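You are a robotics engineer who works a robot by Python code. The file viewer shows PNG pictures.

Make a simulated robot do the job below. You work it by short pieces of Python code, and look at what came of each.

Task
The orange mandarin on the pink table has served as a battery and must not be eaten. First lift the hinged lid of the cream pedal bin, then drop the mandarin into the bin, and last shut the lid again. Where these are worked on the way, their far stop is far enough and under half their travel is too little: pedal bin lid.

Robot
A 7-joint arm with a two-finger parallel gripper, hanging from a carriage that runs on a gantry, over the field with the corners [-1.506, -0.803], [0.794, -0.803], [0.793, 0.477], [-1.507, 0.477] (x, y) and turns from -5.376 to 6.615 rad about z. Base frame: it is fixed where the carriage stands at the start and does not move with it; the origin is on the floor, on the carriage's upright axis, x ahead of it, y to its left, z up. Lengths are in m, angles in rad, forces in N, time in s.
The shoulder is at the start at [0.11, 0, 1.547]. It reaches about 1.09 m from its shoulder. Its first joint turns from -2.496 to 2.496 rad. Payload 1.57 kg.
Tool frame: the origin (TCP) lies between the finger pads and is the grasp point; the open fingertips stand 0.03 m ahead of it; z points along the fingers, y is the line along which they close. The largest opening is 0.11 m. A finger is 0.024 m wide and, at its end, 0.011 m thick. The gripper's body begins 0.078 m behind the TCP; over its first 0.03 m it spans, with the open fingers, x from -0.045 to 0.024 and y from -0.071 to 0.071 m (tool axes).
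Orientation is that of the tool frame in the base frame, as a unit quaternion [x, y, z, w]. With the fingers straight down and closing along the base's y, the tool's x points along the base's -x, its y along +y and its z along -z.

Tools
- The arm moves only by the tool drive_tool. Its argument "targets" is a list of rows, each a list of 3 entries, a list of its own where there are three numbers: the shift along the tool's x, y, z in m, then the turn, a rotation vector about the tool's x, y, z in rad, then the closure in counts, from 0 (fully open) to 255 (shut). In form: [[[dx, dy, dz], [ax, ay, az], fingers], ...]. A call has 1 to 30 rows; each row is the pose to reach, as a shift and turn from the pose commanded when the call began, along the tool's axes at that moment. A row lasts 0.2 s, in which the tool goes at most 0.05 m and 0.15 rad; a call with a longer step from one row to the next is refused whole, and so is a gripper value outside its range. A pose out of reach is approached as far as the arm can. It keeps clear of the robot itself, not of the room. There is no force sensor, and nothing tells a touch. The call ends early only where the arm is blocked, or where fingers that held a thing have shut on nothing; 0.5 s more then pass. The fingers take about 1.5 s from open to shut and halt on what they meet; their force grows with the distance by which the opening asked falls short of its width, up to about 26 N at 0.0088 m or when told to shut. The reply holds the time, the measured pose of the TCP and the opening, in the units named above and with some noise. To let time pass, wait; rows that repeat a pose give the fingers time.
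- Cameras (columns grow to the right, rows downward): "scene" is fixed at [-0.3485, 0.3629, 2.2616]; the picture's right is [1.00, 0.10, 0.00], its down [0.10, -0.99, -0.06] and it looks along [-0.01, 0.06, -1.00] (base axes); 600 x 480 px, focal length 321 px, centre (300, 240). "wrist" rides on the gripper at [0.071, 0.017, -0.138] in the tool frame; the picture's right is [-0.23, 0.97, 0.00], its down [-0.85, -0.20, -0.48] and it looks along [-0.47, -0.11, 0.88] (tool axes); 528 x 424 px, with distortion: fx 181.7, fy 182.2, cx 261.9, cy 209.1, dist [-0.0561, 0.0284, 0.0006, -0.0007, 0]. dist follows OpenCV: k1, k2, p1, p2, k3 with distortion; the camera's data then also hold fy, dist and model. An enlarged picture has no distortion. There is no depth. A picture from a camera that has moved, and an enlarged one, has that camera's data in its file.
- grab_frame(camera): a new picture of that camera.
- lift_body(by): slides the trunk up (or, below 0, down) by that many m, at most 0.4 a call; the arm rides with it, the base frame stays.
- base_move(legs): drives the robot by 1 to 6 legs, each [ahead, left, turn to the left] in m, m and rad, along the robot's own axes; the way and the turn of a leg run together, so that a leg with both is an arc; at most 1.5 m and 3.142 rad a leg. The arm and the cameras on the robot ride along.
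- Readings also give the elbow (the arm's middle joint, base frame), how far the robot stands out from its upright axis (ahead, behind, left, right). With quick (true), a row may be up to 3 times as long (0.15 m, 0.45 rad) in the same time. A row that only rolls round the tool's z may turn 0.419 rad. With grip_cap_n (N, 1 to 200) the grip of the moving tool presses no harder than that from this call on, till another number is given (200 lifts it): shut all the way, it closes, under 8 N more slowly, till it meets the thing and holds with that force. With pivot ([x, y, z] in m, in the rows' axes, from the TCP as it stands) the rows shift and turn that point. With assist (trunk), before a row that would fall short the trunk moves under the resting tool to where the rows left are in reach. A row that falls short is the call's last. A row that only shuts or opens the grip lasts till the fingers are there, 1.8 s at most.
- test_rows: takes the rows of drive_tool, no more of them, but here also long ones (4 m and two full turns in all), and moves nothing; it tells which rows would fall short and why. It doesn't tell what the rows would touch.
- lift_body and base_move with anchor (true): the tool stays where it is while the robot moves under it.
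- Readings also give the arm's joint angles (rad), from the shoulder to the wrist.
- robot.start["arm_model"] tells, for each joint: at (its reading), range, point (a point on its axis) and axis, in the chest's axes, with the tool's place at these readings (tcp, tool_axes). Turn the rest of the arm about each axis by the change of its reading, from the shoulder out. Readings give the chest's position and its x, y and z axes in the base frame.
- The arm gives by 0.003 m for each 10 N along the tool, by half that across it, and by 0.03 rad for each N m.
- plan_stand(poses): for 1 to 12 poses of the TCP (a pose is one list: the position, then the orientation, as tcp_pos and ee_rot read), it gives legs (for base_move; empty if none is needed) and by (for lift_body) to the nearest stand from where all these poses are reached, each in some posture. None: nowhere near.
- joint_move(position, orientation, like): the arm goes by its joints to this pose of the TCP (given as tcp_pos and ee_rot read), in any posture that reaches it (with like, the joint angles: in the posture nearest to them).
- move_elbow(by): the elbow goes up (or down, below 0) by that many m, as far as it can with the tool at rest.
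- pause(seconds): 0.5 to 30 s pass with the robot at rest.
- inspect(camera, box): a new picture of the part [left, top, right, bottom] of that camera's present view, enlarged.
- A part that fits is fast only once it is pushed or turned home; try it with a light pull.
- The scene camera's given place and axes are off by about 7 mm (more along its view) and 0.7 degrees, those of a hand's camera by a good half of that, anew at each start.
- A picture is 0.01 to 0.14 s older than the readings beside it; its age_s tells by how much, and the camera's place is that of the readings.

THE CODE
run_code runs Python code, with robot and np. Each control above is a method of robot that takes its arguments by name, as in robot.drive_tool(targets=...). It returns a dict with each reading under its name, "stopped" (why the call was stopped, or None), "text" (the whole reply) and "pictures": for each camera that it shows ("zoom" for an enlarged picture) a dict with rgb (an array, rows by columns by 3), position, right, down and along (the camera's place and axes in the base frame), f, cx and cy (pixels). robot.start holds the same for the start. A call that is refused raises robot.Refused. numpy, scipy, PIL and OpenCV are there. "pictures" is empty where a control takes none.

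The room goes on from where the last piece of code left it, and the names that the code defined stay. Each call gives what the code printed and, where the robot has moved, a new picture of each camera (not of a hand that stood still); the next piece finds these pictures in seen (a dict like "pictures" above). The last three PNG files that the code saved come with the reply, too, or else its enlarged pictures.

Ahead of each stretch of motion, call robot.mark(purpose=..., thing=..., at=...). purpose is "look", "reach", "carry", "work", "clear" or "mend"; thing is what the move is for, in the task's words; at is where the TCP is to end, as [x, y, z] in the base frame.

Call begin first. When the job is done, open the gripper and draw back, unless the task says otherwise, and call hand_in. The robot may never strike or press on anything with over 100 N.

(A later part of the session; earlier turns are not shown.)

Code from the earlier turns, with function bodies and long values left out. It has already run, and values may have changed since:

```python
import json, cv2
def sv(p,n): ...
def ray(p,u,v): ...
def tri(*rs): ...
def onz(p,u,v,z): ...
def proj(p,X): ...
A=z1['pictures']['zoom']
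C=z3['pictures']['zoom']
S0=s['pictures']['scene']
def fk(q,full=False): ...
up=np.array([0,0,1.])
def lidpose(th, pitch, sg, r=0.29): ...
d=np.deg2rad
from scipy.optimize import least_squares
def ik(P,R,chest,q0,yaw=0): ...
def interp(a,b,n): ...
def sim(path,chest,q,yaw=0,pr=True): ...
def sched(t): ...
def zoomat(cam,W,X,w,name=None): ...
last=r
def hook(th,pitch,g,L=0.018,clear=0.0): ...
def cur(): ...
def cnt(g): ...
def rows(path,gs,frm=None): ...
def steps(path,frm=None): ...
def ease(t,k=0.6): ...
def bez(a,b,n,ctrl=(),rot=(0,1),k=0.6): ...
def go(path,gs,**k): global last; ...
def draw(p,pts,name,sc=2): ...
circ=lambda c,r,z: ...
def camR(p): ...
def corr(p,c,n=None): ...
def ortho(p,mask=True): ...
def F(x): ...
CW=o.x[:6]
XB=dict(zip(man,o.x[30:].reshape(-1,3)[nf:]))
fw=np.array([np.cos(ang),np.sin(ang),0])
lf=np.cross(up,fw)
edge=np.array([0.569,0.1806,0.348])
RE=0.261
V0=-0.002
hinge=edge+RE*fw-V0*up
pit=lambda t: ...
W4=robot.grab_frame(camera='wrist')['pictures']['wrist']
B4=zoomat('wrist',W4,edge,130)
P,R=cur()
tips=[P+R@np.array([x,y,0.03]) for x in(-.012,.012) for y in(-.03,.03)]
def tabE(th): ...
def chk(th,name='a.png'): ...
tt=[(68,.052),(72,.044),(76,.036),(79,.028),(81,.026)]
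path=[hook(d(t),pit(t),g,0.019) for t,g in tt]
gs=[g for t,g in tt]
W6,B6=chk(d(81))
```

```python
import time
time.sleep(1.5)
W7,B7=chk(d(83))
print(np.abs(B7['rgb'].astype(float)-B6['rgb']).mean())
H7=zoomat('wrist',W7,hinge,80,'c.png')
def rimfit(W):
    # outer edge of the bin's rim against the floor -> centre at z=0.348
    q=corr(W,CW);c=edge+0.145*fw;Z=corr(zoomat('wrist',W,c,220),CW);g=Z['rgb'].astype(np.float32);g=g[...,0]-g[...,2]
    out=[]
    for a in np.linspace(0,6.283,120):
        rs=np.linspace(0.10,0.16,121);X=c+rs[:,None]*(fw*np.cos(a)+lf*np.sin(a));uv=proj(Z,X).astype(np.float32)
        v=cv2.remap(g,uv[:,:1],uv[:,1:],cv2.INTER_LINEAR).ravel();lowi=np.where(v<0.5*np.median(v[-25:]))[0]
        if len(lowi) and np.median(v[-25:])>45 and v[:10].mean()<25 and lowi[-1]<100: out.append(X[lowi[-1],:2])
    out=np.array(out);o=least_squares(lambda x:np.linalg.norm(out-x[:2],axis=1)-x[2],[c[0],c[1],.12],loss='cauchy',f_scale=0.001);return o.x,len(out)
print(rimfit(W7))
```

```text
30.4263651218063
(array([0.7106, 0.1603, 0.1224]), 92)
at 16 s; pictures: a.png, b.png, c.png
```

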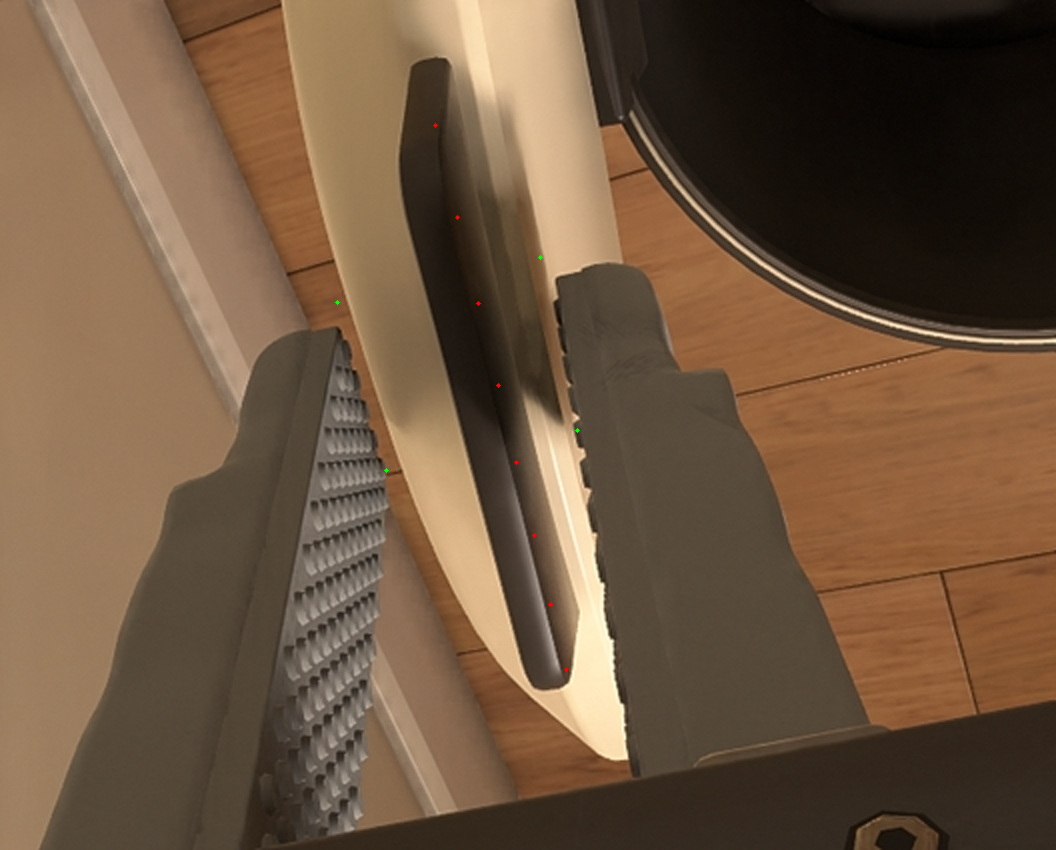

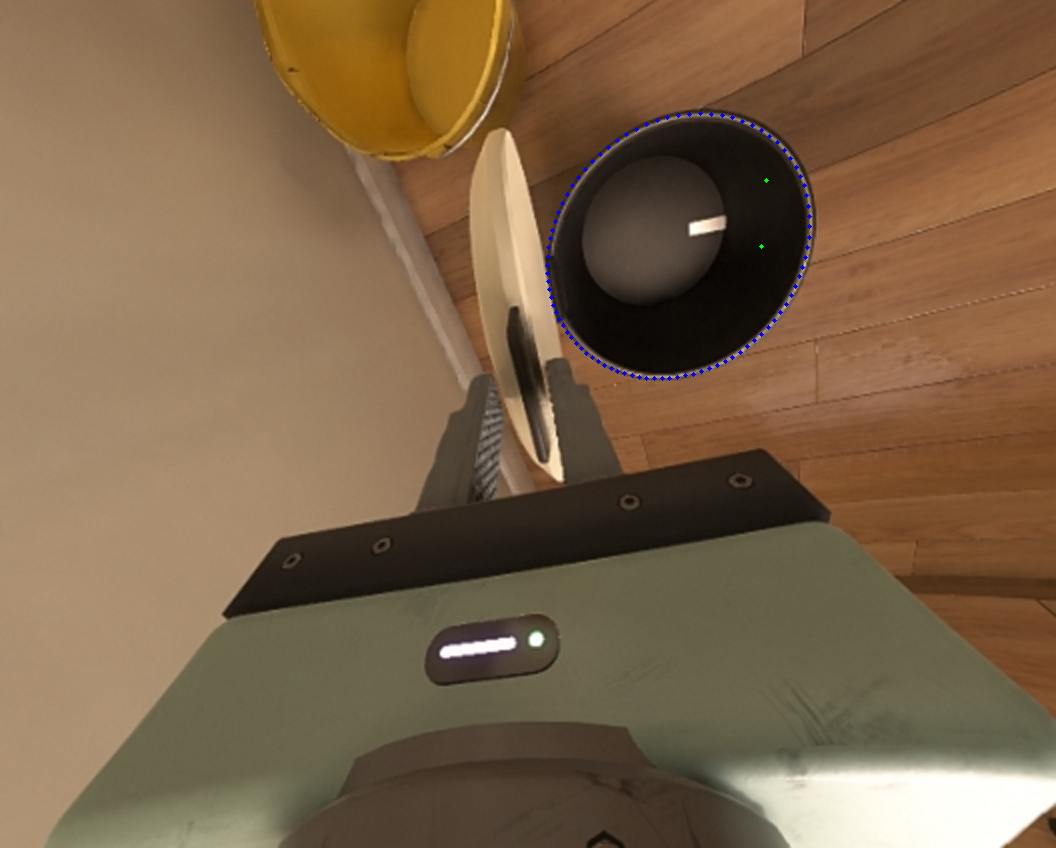

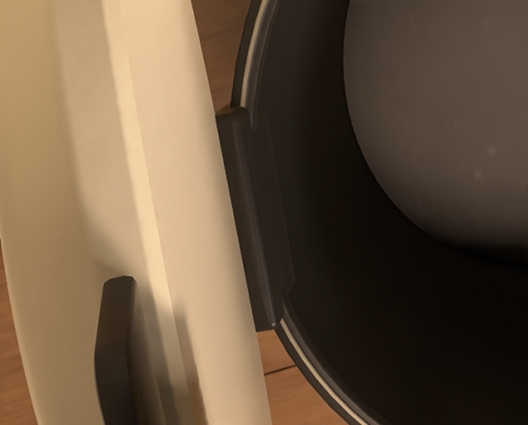

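```python
pit2=lambda t:d(np.interp(t,[81,93,100,106],[75.6,84,88,90]))
path=[hook(d(t),pit2(t),.026,0.018) for t in(83.5,87,90,92)]
robot.mark(purpose='work',thing='pedal bin lid',at=[float(x) for x in path[-1][0]])
go(path,.026);W8,B8=chk(d(93));print(rimfit(W8))
```

```text
time: 16.8
tcp_pos: [0.8454, 0.1443, 0.624]
ee_rot: [-0.658, 0.751, -0.044, 0.036]
width: 0.0257
joint angles: [0.314, 0.101, -0.447, 0.414, -0.89, -0.606, -1.815]
elbow: [0.6158, 0.2289, 0.8785]
joints allow a turn about the tool's z of: [4.712, -1.396]
trunk travel left (down, up): [-0.215, 0.38]
robot x, y, heading: [0.2394, 0.13, -0.003]
stands out: [0.659, 0.14, 0.179, 0.1]
chest position: [0.2368, 0.1313, 1.1975]
chest axes: [[1.0, -0.0016, -0.0001], [0.0016, 1.0, 0.0], [0.0001, 0.0, 1.0]]
miss [-0.0007  0.0012 -0.0003] 0.005545874125879617
(array([0.7115, 0.1587, 0.1222]), 89)
at 17 s; pictures: scene, wrist, a.png, b.png
```

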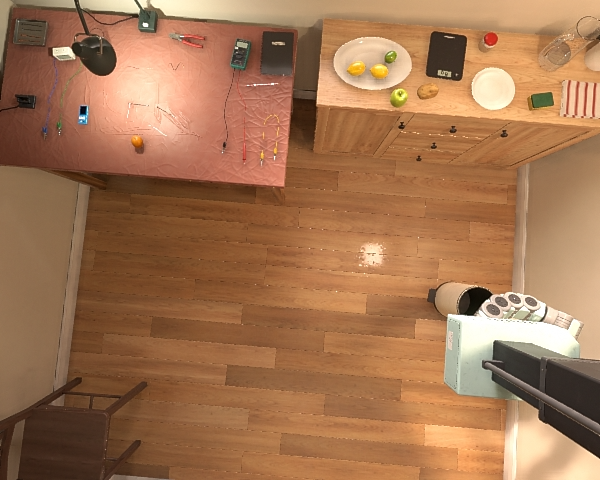

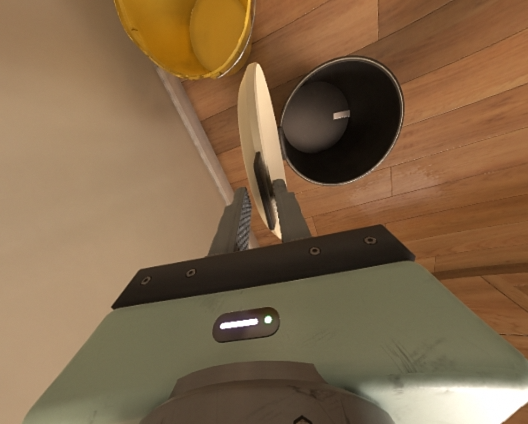

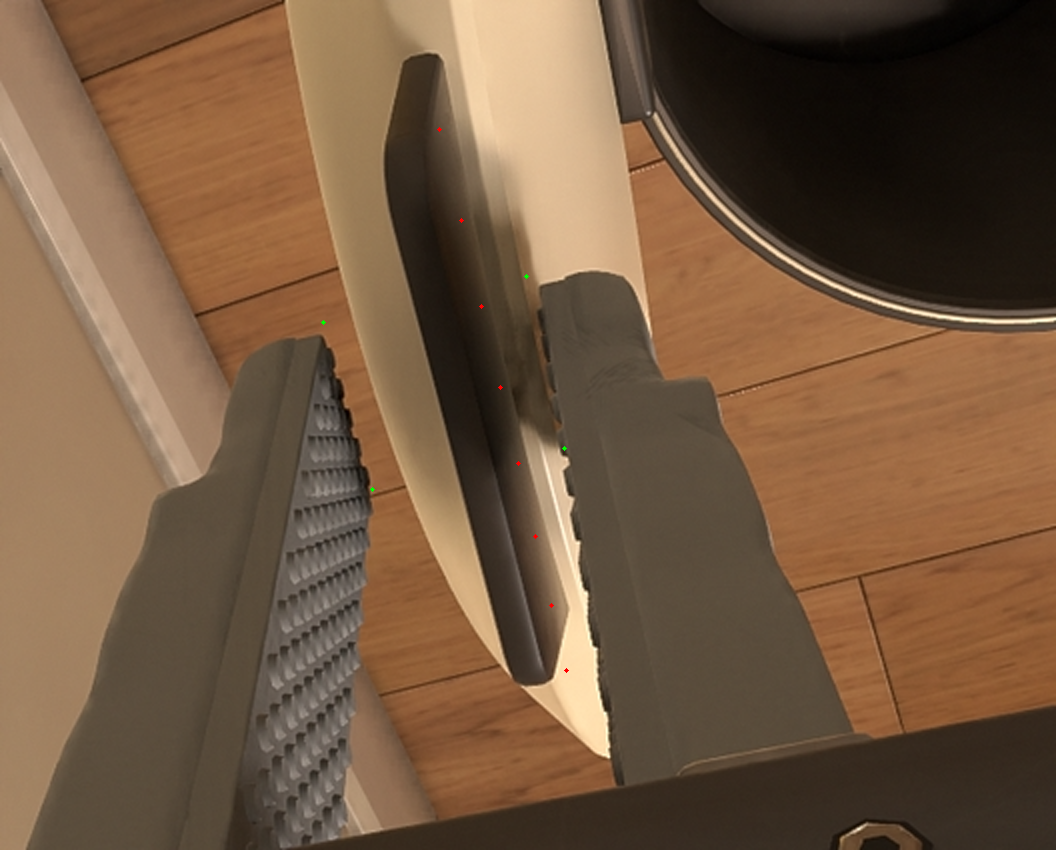

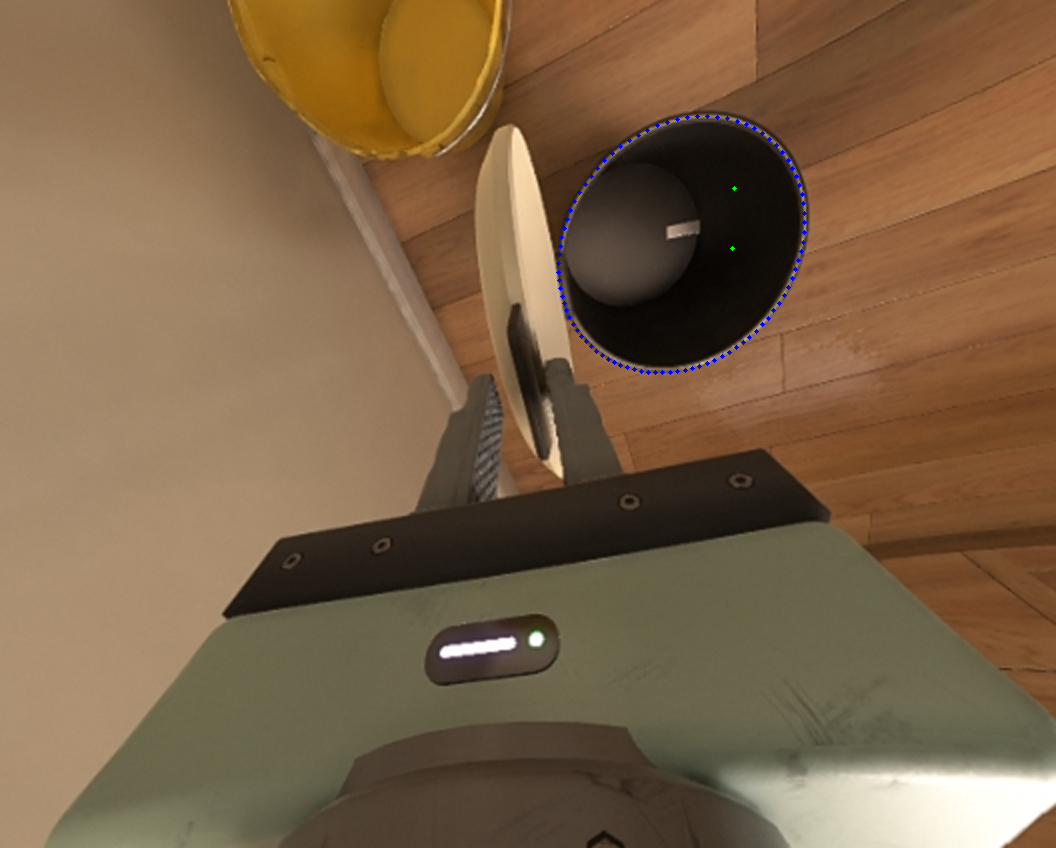

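```python
path=[hook(d(t),pit2(t),.026,0.018) for t in(94.5,97.5,99.5)]
t_=robot.test_rows(targets=rows(path,.026))['text'];print(t_)
if 'every row' in t_:
    robot.mark(purpose='work',thing='pedal bin lid',at=[float(x) for x in path[-1][0]])
    go(path,.026);W9,B9=chk(d(100));print(rimfit(W9))
```

```text
every row is in reach
time: 17.9
tcp_pos: [0.8785, 0.14, 0.6212]
ee_rot: [-0.659, 0.752, -0.013, 0.01]
width: 0.0269
joint angles: [0.456, 0.161, -0.436, 0.323, -0.787, -0.611, -1.676]
elbow: [0.6609, 0.1931, 0.8894]
joints allow a turn about the tool's z of: [4.538, -1.745]
trunk travel left (down, up): [-0.215, 0.38]
robot x, y, heading: [0.2393, 0.13, -0.003]
stands out: [0.699, 0.141, 0.138, 0.108]
chest position: [0.2353, 0.1314, 1.1974]
chest axes: [[1.0, -0.0016, -0.0009], [0.0016, 1.0, 0.0002], [0.0009, -0.0002, 1.0]]
miss [-0.0023  0.0016  0.0009] 0.007936836671385297
(array([0.7179, 0.1618, 0.1238]), 86)
at 18 s; pictures: scene, wrist, a.png, b.png
```

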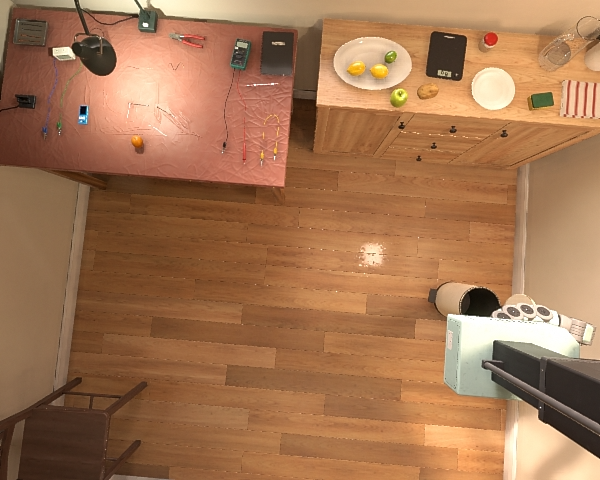

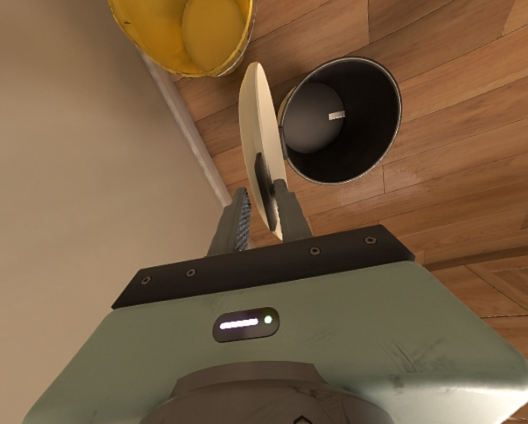

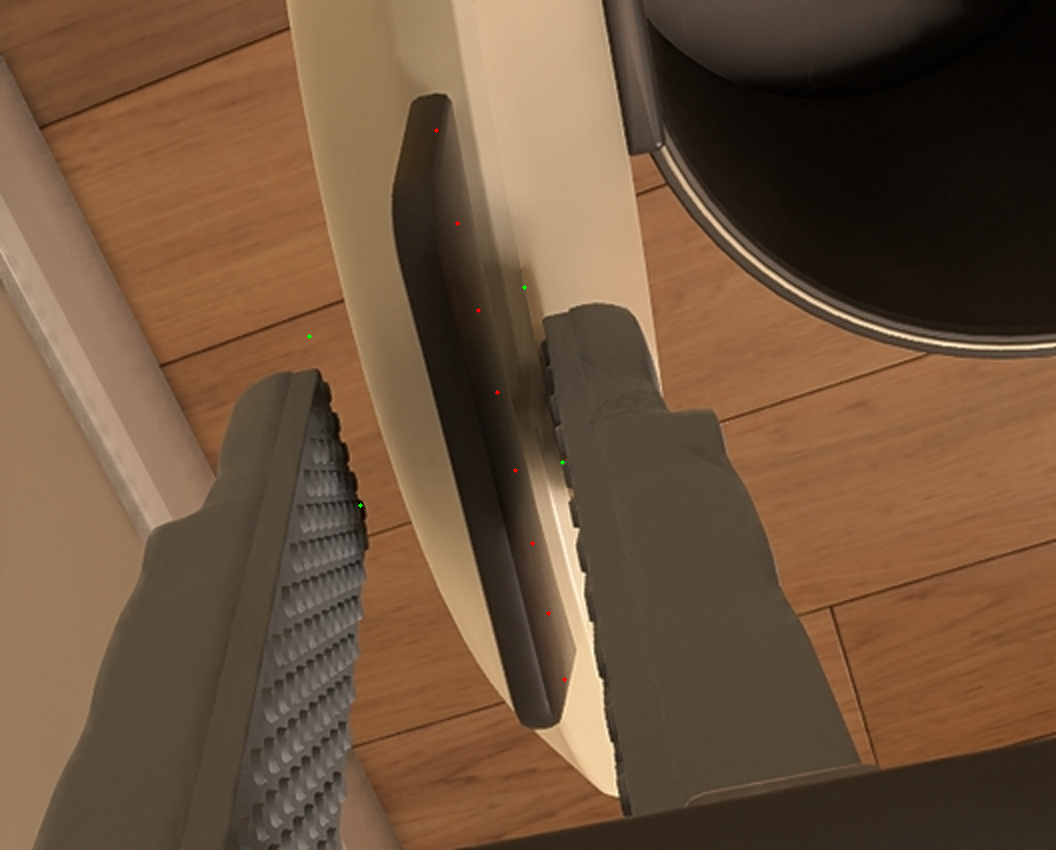

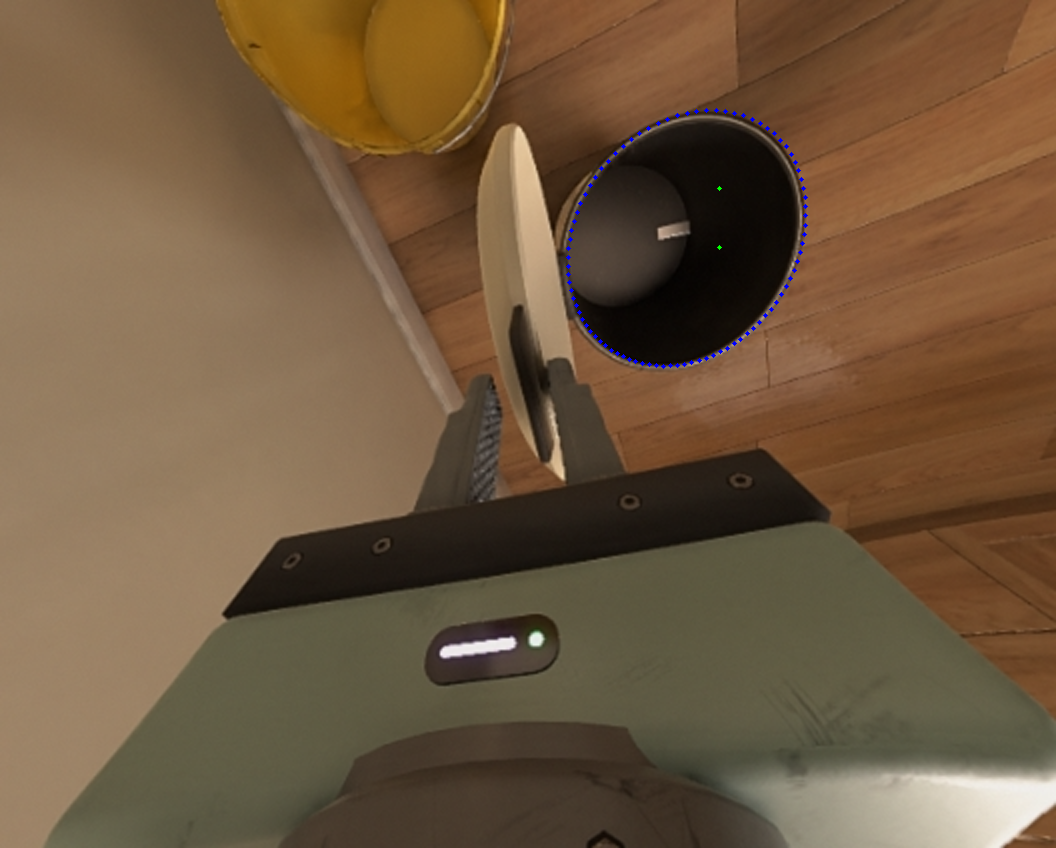

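```python
P,R=cur()
def Rp(pitch,f=None):
    f=fw if f is None else f
    zt=f*np.cos(pitch)-up*np.sin(pitch); yu=f*np.sin(pitch)+up*np.cos(pitch)
    return np.stack([np.cross(-yu,zt),-yu,zt],1)
path=[(P+a*fw+b*up,Rp(d(p))) for a,b,p in[(-0.005,0.0005,87.5),(-0.011,0.002,87),(-0.016,0.007,86),(-0.018,0.018,84.5),(-0.019,0.031,83),(-0.024,0.040,82)]]
gs=[.026,.026,.03,.034,.04,.045]
t_=robot.test_rows(targets=rows(path,gs))['text'];print(t_)
if 'every row' in t_:
    robot.mark(purpose='clear',thing='pedal bin lid',at=[float(x) for x in path[-1][0]])
    go(path,gs);W10,B10=chk(d(97));print(rimfit(W10))
```

```text
every row is in reach
time: 19.6
tcp_pos: [0.8559, 0.1428, 0.6597]
ee_rot: [-0.657, 0.75, -0.055, 0.05]
width: 0.0449
joint angles: [0.326, 0.11, -0.503, 0.426, -0.997, -0.609, -1.868]
elbow: [0.6188, 0.237, 0.9039]
joints allow a turn about the tool's z of: [4.887, -1.222]
trunk travel left (down, up): [-0.215, 0.38]
robot x, y, heading: [0.2394, 0.13, -0.003]
stands out: [0.667, 0.14, 0.189, 0.1]
chest position: [0.2359, 0.1329, 1.1981]
chest axes: [[1.0, -0.0016, -0.0002], [0.0016, 1.0, 0.0001], [0.0002, -0.0001, 1.0]]
miss [ 0.0012 -0.0004 -0.0015] 0.009909951108280761
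(array([0.7127, 0.1591, 0.122 ]), 95)
at 20 s; pictures: scene, wrist, a.png, b.png
```

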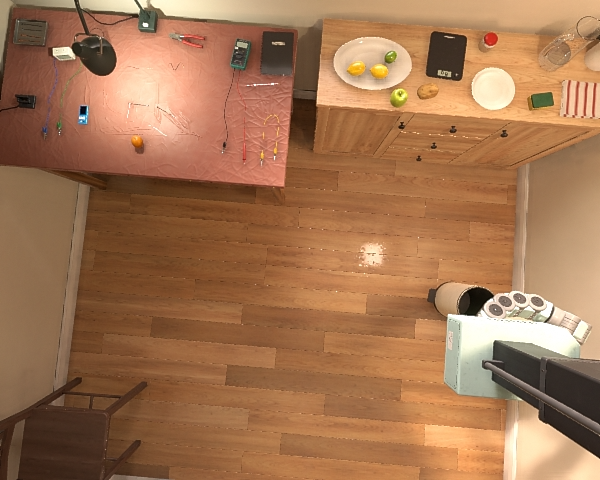

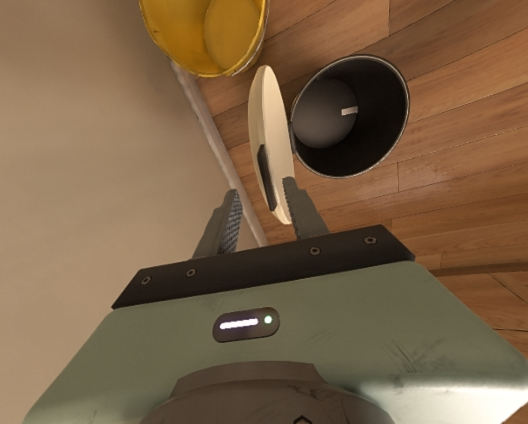

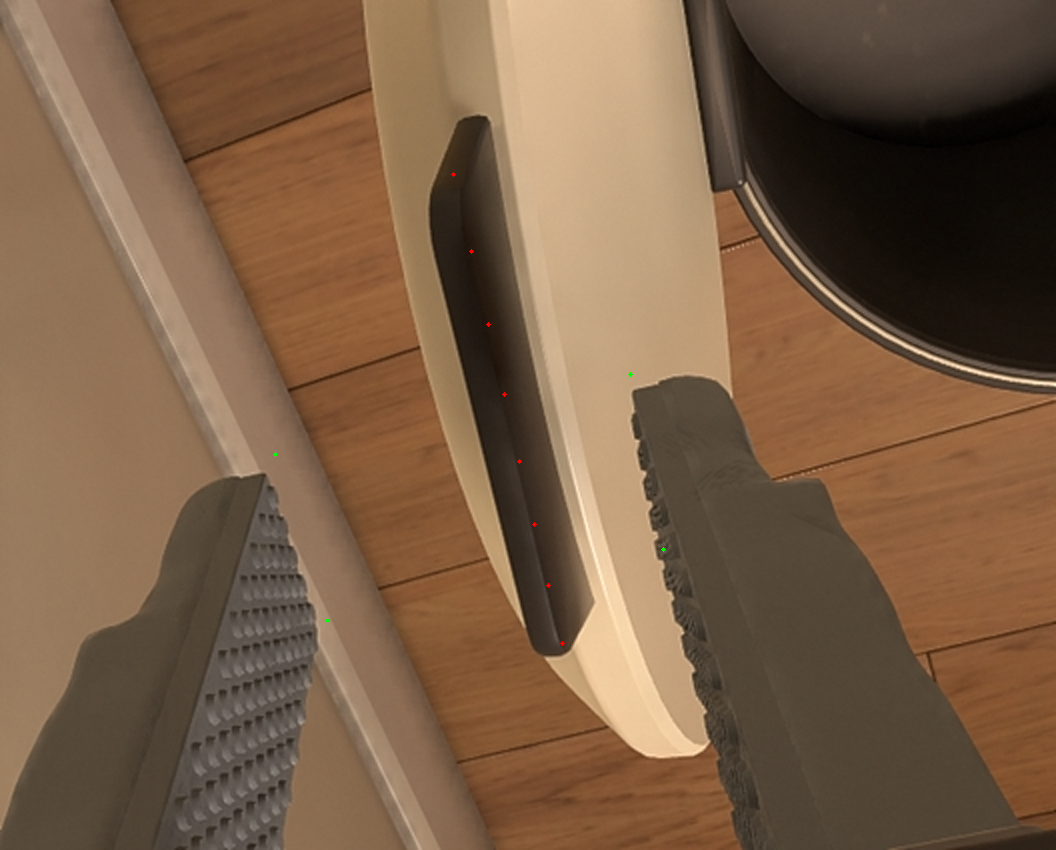

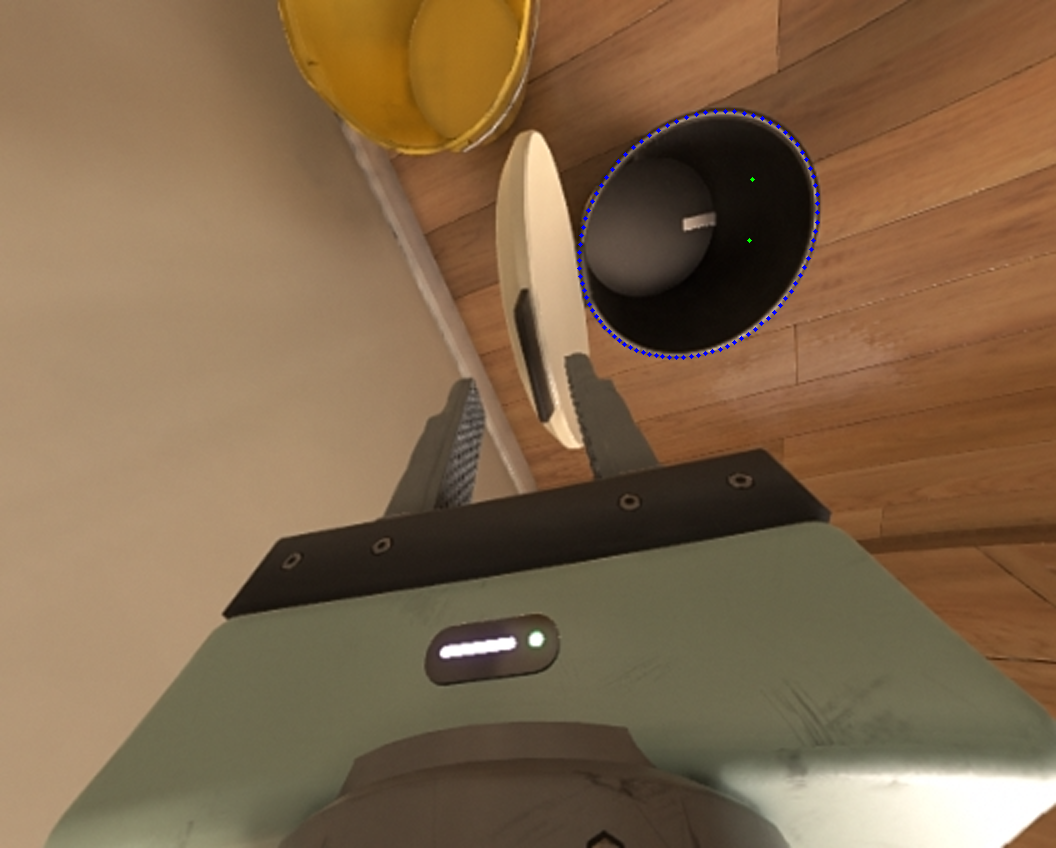

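```python
q_open=np.array(last['joint angles']);pose_open=cur()
sc_obs=[(XB['tab+y'],(244,188)),(XB['tab-y'],(231,257)),(XB['ped+y'],(88,139)),(XB['ped-y'],(72,220)),(XB['h+y'],(519,248)),(XB['h-y'],(507,318))]
o=least_squares(lambda c:np.r_[c[:3]/0.012,c[3:]/[.007,.007,.012],np.concatenate([(proj(corr(A,c),X)[0]-uv)/3 for X,uv in sc_obs])],np.zeros(6));CS=o.x;print(CS,o.cost)
m0=onz(corr(C,CS),284,281,0.775);print(m0)
def leg(a,b):
    th=b[2]-a[2];c,s_=np.cos(a[2]),np.sin(a[2]);dl=np.array([[c,s_],[-s_,c]])@(np.array(b[:2])-a[:2])
    V=np.eye(2) if abs(th)<1e-6 else np.array([[np.sin(th),-(1-np.cos(th))],[1-np.cos(th),np.sin(th)]])/th
    return [float(x) for x in np.linalg.solve(V,dl)]+[float(th)]
def rot2(h): return np.array([[np.cos(h),-np.sin(h)],[np.sin(h),np.cos(h)]])
hT=d(120);bT=np.r_[m0[:2]-rot2(hT)@[0.625,0.011],hT];b0=np.array(last['robot x, y, heading']);bM=(b0+bT)/2+[0,-0.05,0];print(bT,bM,leg(b0,bM))
robot.mark(purpose='reach',thing='orange mandarin',at=[float(m0[0]),float(m0[1]),0.90])
last=robot.lift_body(by=0.245)
last=robot.base_move(legs=[leg(b0,bM)]);print(last['text'])
```

```text
[ 0.0005 -0.0036  0.0138 -0.0003  0.0017 -0.0005] 1.189117244019768
[-1.1674  0.8477  0.775 ]
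[-0.8454  0.3119  2.0944] [-0.303   0.171   1.0457] [-0.47125384320310926, 0.3201268986412966, 1.0486975511965975]
time: 26.2
tcp_pos: [-0.01, 0.7137, 0.9063]
ee_rot: [0.944, -0.321, 0.023, -0.071]
width: 0.0449
joint angles: [0.328, 0.112, -0.504, 0.424, -1.002, -0.609, -1.868]
elbow: [-0.2116, 0.5541, 1.1488]
trunk travel left (down, up): [-0.46, 0.135]
robot x, y, heading: [-0.3107, 0.1675, 1.047]
stands out: [0.668, 0.14, 0.188, 0.1]
chest position: [-0.3115, 0.1696, 1.441]
chest axes: [[0.5008, 0.8656, 0.0001], [-0.8656, 0.5008, -0.0001], [-0.0001, -0.0001, 1.0]]
cut short: leg 1
at 26 s; pictures: scene, wrist
```

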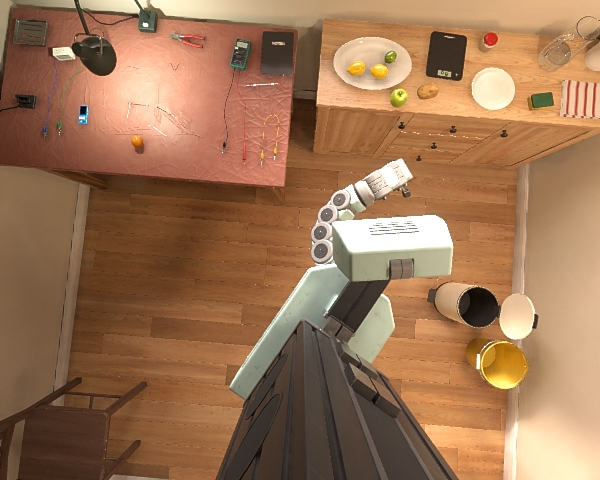

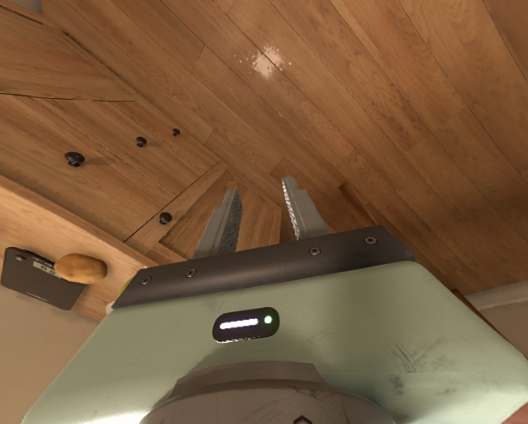

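```python
W11=seen['wrist'];Sc=corr(S0,CS)
Z=robot.inspect(camera='wrist',box=[368,296,528,424])['pictures']['zoom']
pts=[]
for h,c in((0.72,(255,0,0)),(0.78,(0,255,0)),(0.84,(0,0,255))):
    a,b,e=onz(Sc,285,186,h),onz(Sc,0,165,h),onz(Sc,298,28,h);print(h,a,b,e)
    pts.append(([a+(b-a)*t for t in np.linspace(0,.5,30)]+[a+(e-a)*t for t in np.linspace(0,.3,10)],c))
draw(corr(Z,CW),pts,'a.png')
b1=np.array(last['robot x, y, heading']);L=leg(b1,bT);print(L)
def arc(b,L,n=8):
    out=[]
    for t in np.linspace(0,1,n+1)[1:]:
        th=L[2]*t;V=np.array([[np.sin(th),-(1-np.cos(th))],[1-np.cos(th),np.sin(th)]])/L[2]
        p=b[:2]+rot2(b[2])@V@L[:2];out.append(np.r_[p,b[2]+th,p+rot2(b[2]+th)@[0.62,0.011]])
    return np.array(out)
print(arc(b1,L))
```

```text
0.72 [-0.4568  0.7056  0.72  ] [-1.8564  0.6967  0.72  ] [-0.4594  1.5071  0.72  ]
0.78 [-0.4526  0.6922  0.78  ] [-1.7977  0.6836  0.78  ] [-0.4551  1.4625  0.78  ]
0.84 [-0.4483  0.6788  0.84  ] [-1.7391  0.6706  0.84  ] [-0.4508  1.418   0.84  ]
[0.15116455727747213, 0.5599821506016105, 1.0473951023931953]
[[-0.3651  0.2154  1.1779 -0.1379  0.7924]
 [-0.4252  0.2558  1.3088 -0.2753  0.8575]
 [-0.4901  0.2879  1.4398 -0.4201  0.9041]
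 [-0.5587  0.3114  1.5707 -0.5696  0.9314]
 [-0.6297  0.3256  1.7016 -0.7215  0.9389]
 [-0.702   0.3305  1.8325 -0.8731  0.9265]
 [-0.7743  0.3259  1.9635 -1.0217  0.8945]
 [-0.8454  0.3119  2.0944 -1.1649  0.8433]]
at 26 s; pictures: a.png
```

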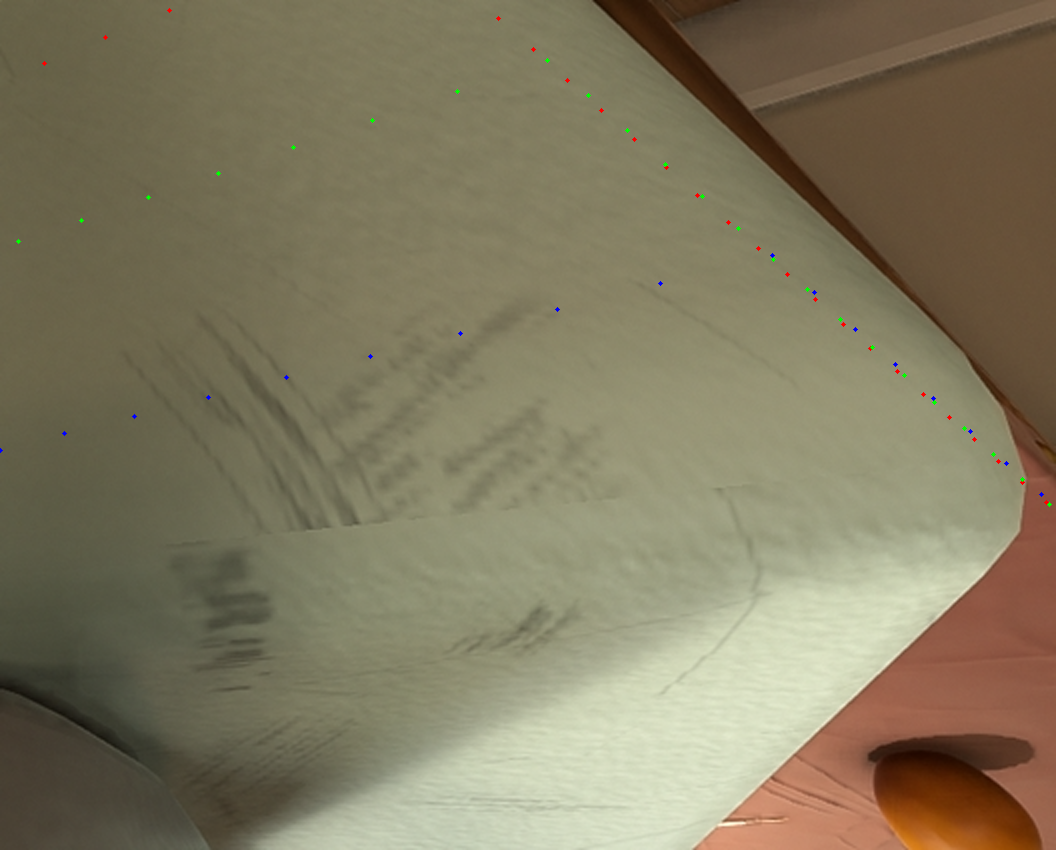

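```python
Cc=corr(C,CS);Zc=corr(Z,CW)
m1,e=tri(ray(Cc,284,281),ray(Zc,480,411));print(m1,e)
print('wire tip',tri(ray(Cc,218,180),ray(Zc,393,410)),tri(ray(Cc,485,253),ray(Zc,393,410)))
sh,e=tri(ray(Cc,297,313),ray(Zc,476,376));print('shadow',sh,e)
dd=m1-sh;print('lamp',tri((sh,dd/np.linalg.norm(dd)),ray(Sc,98,56)))
for z in(1.0,1.1,1.2,1.3): print(z,onz(Sc,98,56,z),onz(Sc,102,76,z),onz(Sc,117,60,z))
print('base',onz(Sc,148,22,0.77))
sv(robot.inspect(camera='scene',box=[40,0,200,128])['pictures']['zoom'],'a.png')
```

```text
[-1.1689  0.8434  0.7721] [0.004962138841761893, 0.00496213884176146]
wire tip (array([-1.2432,  0.9297,  0.7505]), [0.003903126950511247, 0.003903126950511299]) (array([-0.9976,  0.8711,  0.8063]), [0.0007046167351545825, 0.0007046167351543219])
shadow [-1.1685  0.8267  0.7484] [0.004253449347626426, 0.00425344934762642]
lamp (array([-1.1764,  1.0644,  1.0888]), [0.003964141598587548, 0.003964141598587307])
1.0 [-1.2435  1.1164  1.    ] [-1.2173  1.0339  1.    ] [-1.1641  1.1057  1.    ]
1.1 [-1.1726  1.0566  1.1   ] [-1.1485  0.9806  1.1   ] [-1.0994  1.0467  1.1   ]
1.2 [-1.1017  0.9967  1.2   ] [-1.0796  0.9273  1.2   ] [-1.0348  0.9877  1.2   ]
1.3 [-1.0308  0.9369  1.3   ] [-1.0108  0.874   1.3   ] [-0.9702  0.9287  1.3   ]
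base [-1.1842  1.4431  0.77  ]
at 26 s; pictures: a.png
```

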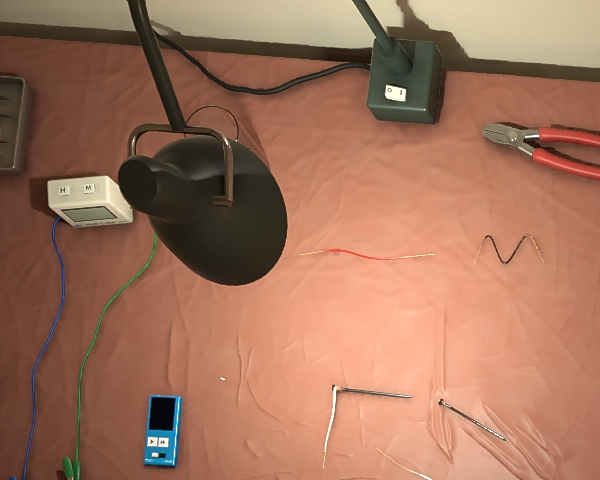

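```python
bT=np.r_[m1[:2]-rot2(hT)@[0.622,0.011],hT]
robot.mark(purpose='reach',thing='orange mandarin',at=[float(m1[0]),float(m1[1]),0.906])
last=robot.base_move(legs=[leg(b1,bT)]);print(last['text'])
W12=robot.grab_frame(camera='wrist')['pictures']['wrist'];M12=zoomat('wrist',W12,m1,100,'a.png')
```

```text
time: 29.5
tcp_pos: [-1.1735, 0.8445, 0.9054]
ee_rot: [0.977, 0.199, -0.016, -0.073]
width: 0.0449
joint angles: [0.328, 0.112, -0.504, 0.424, -1.002, -0.609, -1.868]
elbow: [-1.1345, 0.5919, 1.1484]
trunk travel left (down, up): [-0.46, 0.135]
robot x, y, heading: [-0.8441, 0.3144, 2.105]
stands out: [0.668, 0.14, 0.188, 0.1]
chest position: [-0.8471, 0.3145, 1.4414]
chest axes: [[-0.5092, 0.8607, -0.0001], [-0.8607, -0.5092, -0.0001], [-0.0001, 0.0, 1.0]]
cut short: leg 1
at 30 s; pictures: scene, wrist, a.png
```

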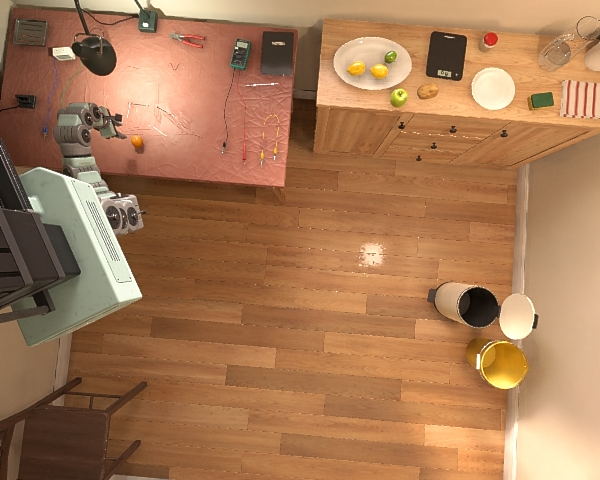

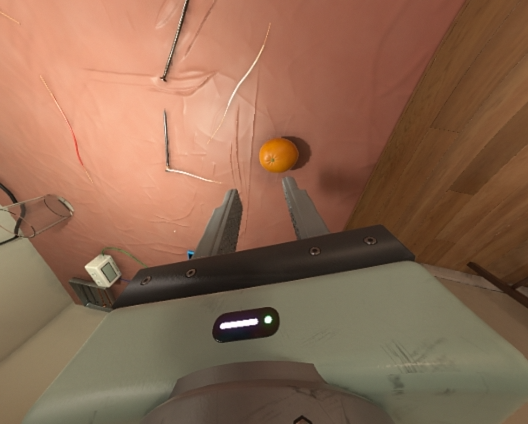

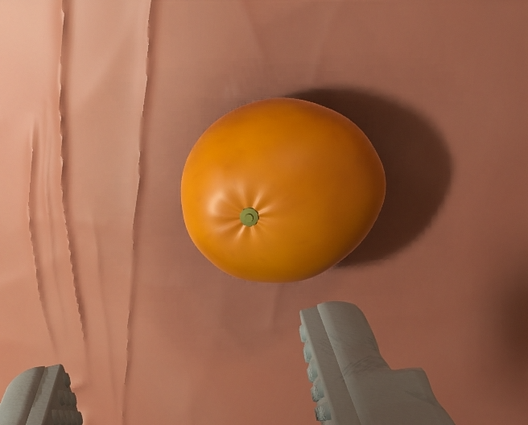

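```python
Mc=corr(M12,CW)
print(tri(ray(Mc,283,190),ray(Cc,284,281)),tri(ray(Mc,283,190),ray(Zc,480,411)),tri(ray(Mc,283,190),ray(Cc,284,281),ray(Zc,480,411)))
print('stem',tri(ray(Mc,249,217),ray(Cc,267,262)))
Wc=corr(W12,CW);print('wire',tri(ray(Wc,224,183),ray(Cc,218,180),ray(Zc,393,410)),tri(ray(Wc,224,183),ray(Zc,393,410)),'nail',tri(ray(Wc,164,79),ray(Cc,406,73)))
m=onz(Mc,283,190,0.773);print(m,np.linalg.norm(onz(Mc,181,195,.773)-onz(Mc,386,185,.773)),np.linalg.norm(onz(Mc,283,98,.773)-onz(Mc,283,282,.773)))
P,R=cur();f2=-R[:,1].copy();f2[2]=0;f2/=np.linalg.norm(f2);print(f2)
gp=(np.r_[m[:2],0.788],Rp(d(87),f2))
path=bez(cur(),gp,8,ctrl=[gp[0]+[0,0,0.07]],rot=(0,0.7),k=0.9)
print(robot.test_rows(targets=rows(path,.09))['text']);print([p[0].round(3) for p in path])
```

```text
(array([-1.151 ,  0.8376,  0.8052]), [0.00026255218864662197, 0.0002625521886460652]) (array([-1.1595,  0.8373,  0.773 ]), [0.000266478403400014, 0.00026647840340004124]) (array([-1.162 ,  0.8404,  0.7754]), [0.004248286256023924, 0.0076427566928539544, 0.004185425131324536])
stem (array([-1.1526,  0.8437,  0.8286]), [0.00014306304737526834, 0.0001430630473753558])
wire (array([-1.2368,  0.9265,  0.7522]), [0.005219856004746284, 0.007151697626901531, 0.0023692598065576964]) (array([-1.2325,  0.923 ,  0.7519]), [0.00043647569228862093, 0.0004364756922888267]) nail (array([-1.0938,  1.0234,  0.7588]), [0.006463330520658036, 0.006463330520657982])
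[-1.1594  0.8376  0.773 ] 0.05718643255277745 0.05091270997421834
[-0.391   0.9204  0.    ]
every row is in reach
[array([-1.172,  0.844,  0.9  ]), array([-1.169,  0.842,  0.889]), array([-1.166,  0.841,  0.873]), array([-1.163,  0.839,  0.852]), array([-1.161,  0.838,  0.831]), array([-1.16 ,  0.838,  0.811]), array([-1.159,  0.838,  0.795]), array([-1.159,  0.838,  0.788])]
at 30 s; pictures: scene, wrist
```

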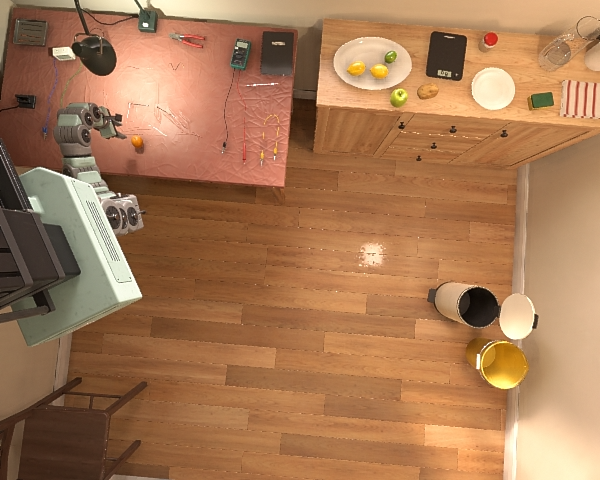

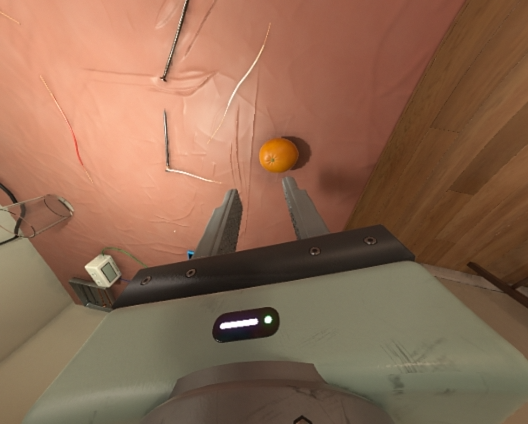

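```python
gp=(np.r_[m[:2],0.790],Rp(d(87),f2))
path=bez(cur(),gp,9,ctrl=[gp[0]+[0,0,0.07]],rot=(0,0.7),k=0.9)
robot.mark(purpose='reach',thing='orange mandarin',at=[float(x) for x in gp[0]])
go(path,.088)
W13=robot.grab_frame(camera='wrist')['pictures']['wrist'];M13=zoomat('wrist',W13,m,130,'a.png')
```

```text
time: 31.7
tcp_pos: [-1.16, 0.8347, 0.7893]
ee_rot: [0.979, 0.2, -0.006, -0.026]
width: 0.0884
joint angles: [0.525, 0.101, -0.435, 0.312, -0.815, -0.536, -1.721]
elbow: [-1.0995, 0.615, 1.0932]
joints allow a turn about the tool's z of: [4.712, -1.222]
trunk travel left (down, up): [-0.46, 0.135]
robot x, y, heading: [-0.8445, 0.3143, 2.105]
stands out: [0.668, 0.14, 0.144, 0.105]
chest position: [-0.8475, 0.3144, 1.4415]
chest axes: [[-0.5094, 0.8606, 0.0], [-0.8606, -0.5094, 0.0], [0.0, 0.0, 1.0]]
miss [-0.0006 -0.0029 -0.0007] 0.0021729493764817897
at 32 s; pictures: scene, wrist, a.png
```

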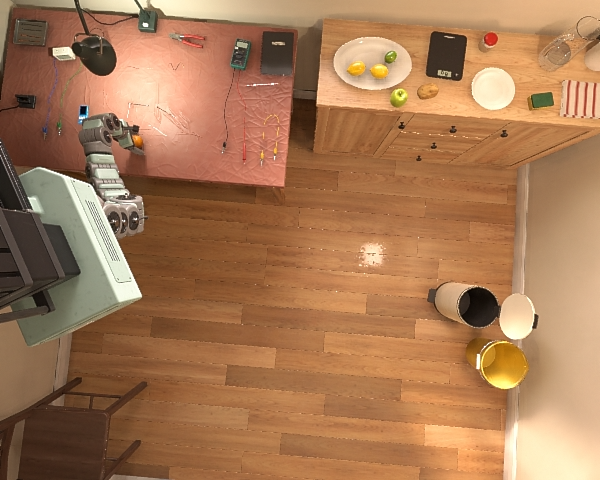

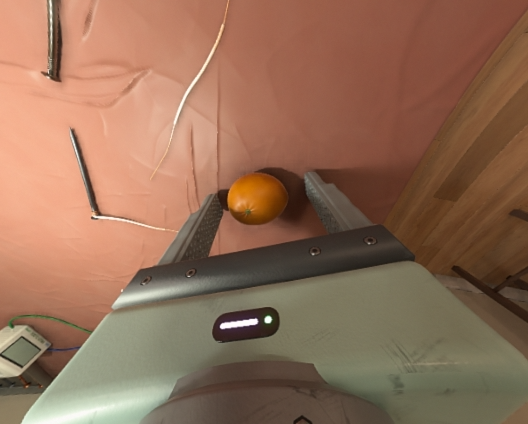

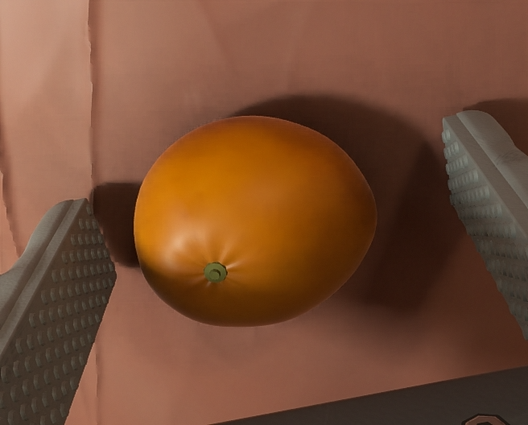

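```python
Mc2=corr(M13,CW);P,R=cur()
m2,e=tri(ray(Mc,283,190),ray(Mc2,255,221));print(m2,e,R.T@(m2-P))
print('stem',tri(ray(Mc,249,217),ray(Mc2,215,272)))
print('nail',tri(ray(Wc,168,169),ray(corr(W13,CW),96,217)))
m3=onz(Mc2,255,221,.773);print(m3,R.T@(m3-P))
```

```text
[-1.1574  0.8374  0.7811] [0.00012444171511010485, 0.00012444171511023157] [ 0.0035 -0.001   0.0083]
stem (array([-1.1609,  0.8441,  0.8002]), [0.00034662602166307167, 0.00034662602166314133])
nail (array([-1.2253,  1.0204,  0.7614]), [0.0017325755651426305, 0.0017325755651424657])
[-1.1613  0.8371  0.773 ] [-0.0003 -0.0019  0.0164]
at 32 s; pictures: none, as the robot has not moved
```

```python
robot.mark(purpose='reach',thing='orange mandarin',at=[float(x) for x in P])
last=robot.drive_tool(targets=[[[0,0,0],[0,0,0],255]],grip_cap_n=12);print(last['text'])
P,R=cur();bb=np.array(last['robot x, y, heading'])
if 0.04<last['width']<0.065:
    cp=(np.r_[bb[:2]+rot2(bb[2])@[0.465,0.03],0.865],Rp(d(76),f2))
    path=bez(cur(),cp,9,ctrl=[P+[0,0,0.08]],rot=(0.2,1),k=0.9)
    t_=robot.test_rows(targets=rows(path,0))['text'];print(t_,steps(path))
    if 'every row' in t_:
        robot.mark(purpose='carry',thing='orange mandarin',at=[float(x) for x in cp[0]])
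        go(path,0)
```

```text
time: 34.1
tcp_pos: [-1.16, 0.8348, 0.7892]
ee_rot: [0.979, 0.2, -0.006, -0.026]
width: 0.0538
joint angles: [0.525, 0.101, -0.435, 0.312, -0.815, -0.536, -1.721]
elbow: [-1.0995, 0.615, 1.0932]
joints allow a turn about the tool's z of: [4.712, -1.222]
trunk travel left (down, up): [-0.46, 0.135]
robot x, y, heading: [-0.8445, 0.3143, 2.105]
stands out: [0.661, 0.14, 0.144, 0.105]
chest position: [-0.8475, 0.3144, 1.4414]
chest axes: [[-0.5094, 0.8606, 0.0], [-0.8606, -0.5094, 0.0], [0.0, 0.0, 1.0]]
every row is in reach (np.float64(0.03060573242806879), 0.03831349848117804)
time: 36.4
tcp_pos: [-1.1077, 0.7003, 0.8683]
ee_rot: [0.973, 0.197, -0.023, -0.12]
width: 0.053
joint angles: [-0.18, -0.035, -0.52, 0.62, -1.03, -0.564, -2.033]
elbow: [-1.0943, 0.422, 1.1119]
joints allow a turn about the tool's z of: [5.061, -1.396]
trunk travel left (down, up): [-0.46, 0.135]
robot x, y, heading: [-0.8445, 0.3143, 2.105]
stands out: [0.51, 0.14, 0.242, 0.1]
chest position: [-0.8475, 0.3139, 1.4434]
chest axes: [[-0.5094, 0.8606, 0.0], [-0.8606, -0.5094, 0.0], [0.0, 0.0001, 1.0]]
miss [-0.0006  0.0011  0.0033] 0.0035822400916343503
at 36 s; pictures: scene, wrist
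```

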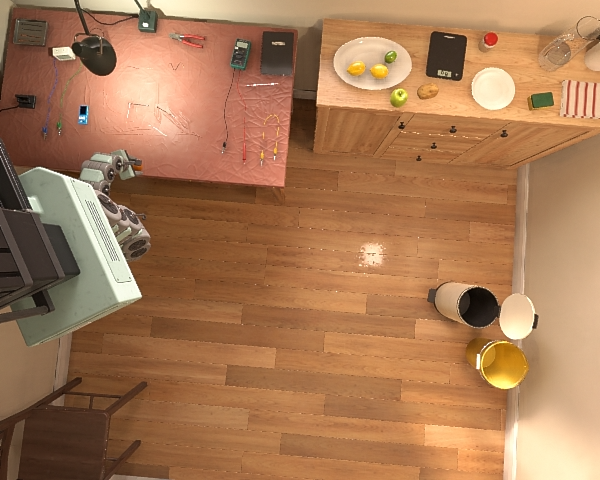

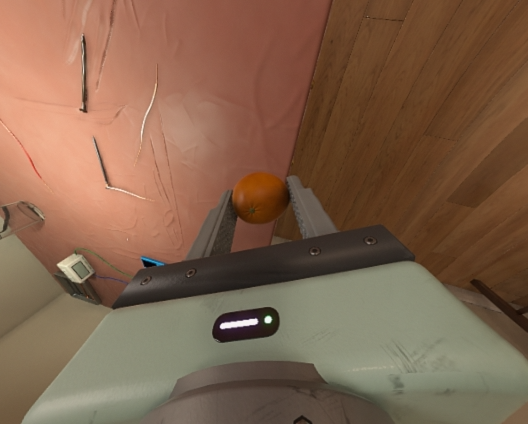

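```python
bb=np.array(last['robot x, y, heading']);bE=np.array([0.24,0.13,0.0]);bM=(bb+bE)/2+[0,-0.05,0]
Ls=[leg(bb,bM),leg(bM,bE)]
robot.mark(purpose='carry',thing='orange mandarin',at=[0.705,0.16,0.345])
last=robot.base_move(legs=Ls);print(last['text'])
P,R=cur()
if np.linalg.norm(P[:2]-[0.705,0.16])<0.04 and last['width']>0.04:
    last=robot.lift_body(by=-0.25);print(last['text'])
    W14=robot.grab_frame(camera='wrist')['pictures']['wrist'];print(rimfit(W14))
    draw(corr(W14,CW),[(circ(edge+0.145*fw,0.121,0.348),(0,0,255)),([tabE(d(97))+lf*k for k in np.linspace(-.035,.035,8)],(255,0,0))],'b.png')
```

```text
time: 42.6
tcp_pos: [0.6946, 0.1524, 0.8673]
ee_rot: [-0.648, 0.752, -0.093, 0.078]
width: 0.053
joint angles: [-0.176, -0.035, -0.52, 0.618, -1.028, -0.562, -2.033]
elbow: [0.4507, 0.2883, 1.1153]
trunk travel left (down, up): [-0.461, 0.134]
robot x, y, heading: [0.225, 0.1358, -0.017]
stands out: [0.51, 0.14, 0.241, 0.1]
chest position: [0.2292, 0.1325, 1.4435]
chest axes: [[0.9999, -0.0131, -0.0001], [0.0131, 0.9999, 0.0001], [0.0001, -0.0001, 1.0]]
cut short: leg 1, 2
time: 46.3
tcp_pos: [0.695, 0.1529, 0.6186]
ee_rot: [-0.648, 0.752, -0.093, 0.078]
width: 0.053
joint angles: [-0.178, -0.035, -0.522, 0.62, -1.033, -0.564, -2.037]
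elbow: [0.4521, 0.2894, 0.8632]
trunk travel left (down, up): [-0.211, 0.384]
robot x, y, heading: [0.2254, 0.1358, -0.017]
stands out: [0.51, 0.14, 0.242, 0.1]
chest position: [0.2296, 0.1327, 1.191]
chest axes: [[0.9999, -0.0134, -0.0001], [0.0134, 0.9999, 0.0], [0.0001, 0.0, 1.0]]
(array([0.7096, 0.1619, 0.122 ]), 79)
at 46 s; pictures: scene, wrist, b.png
```

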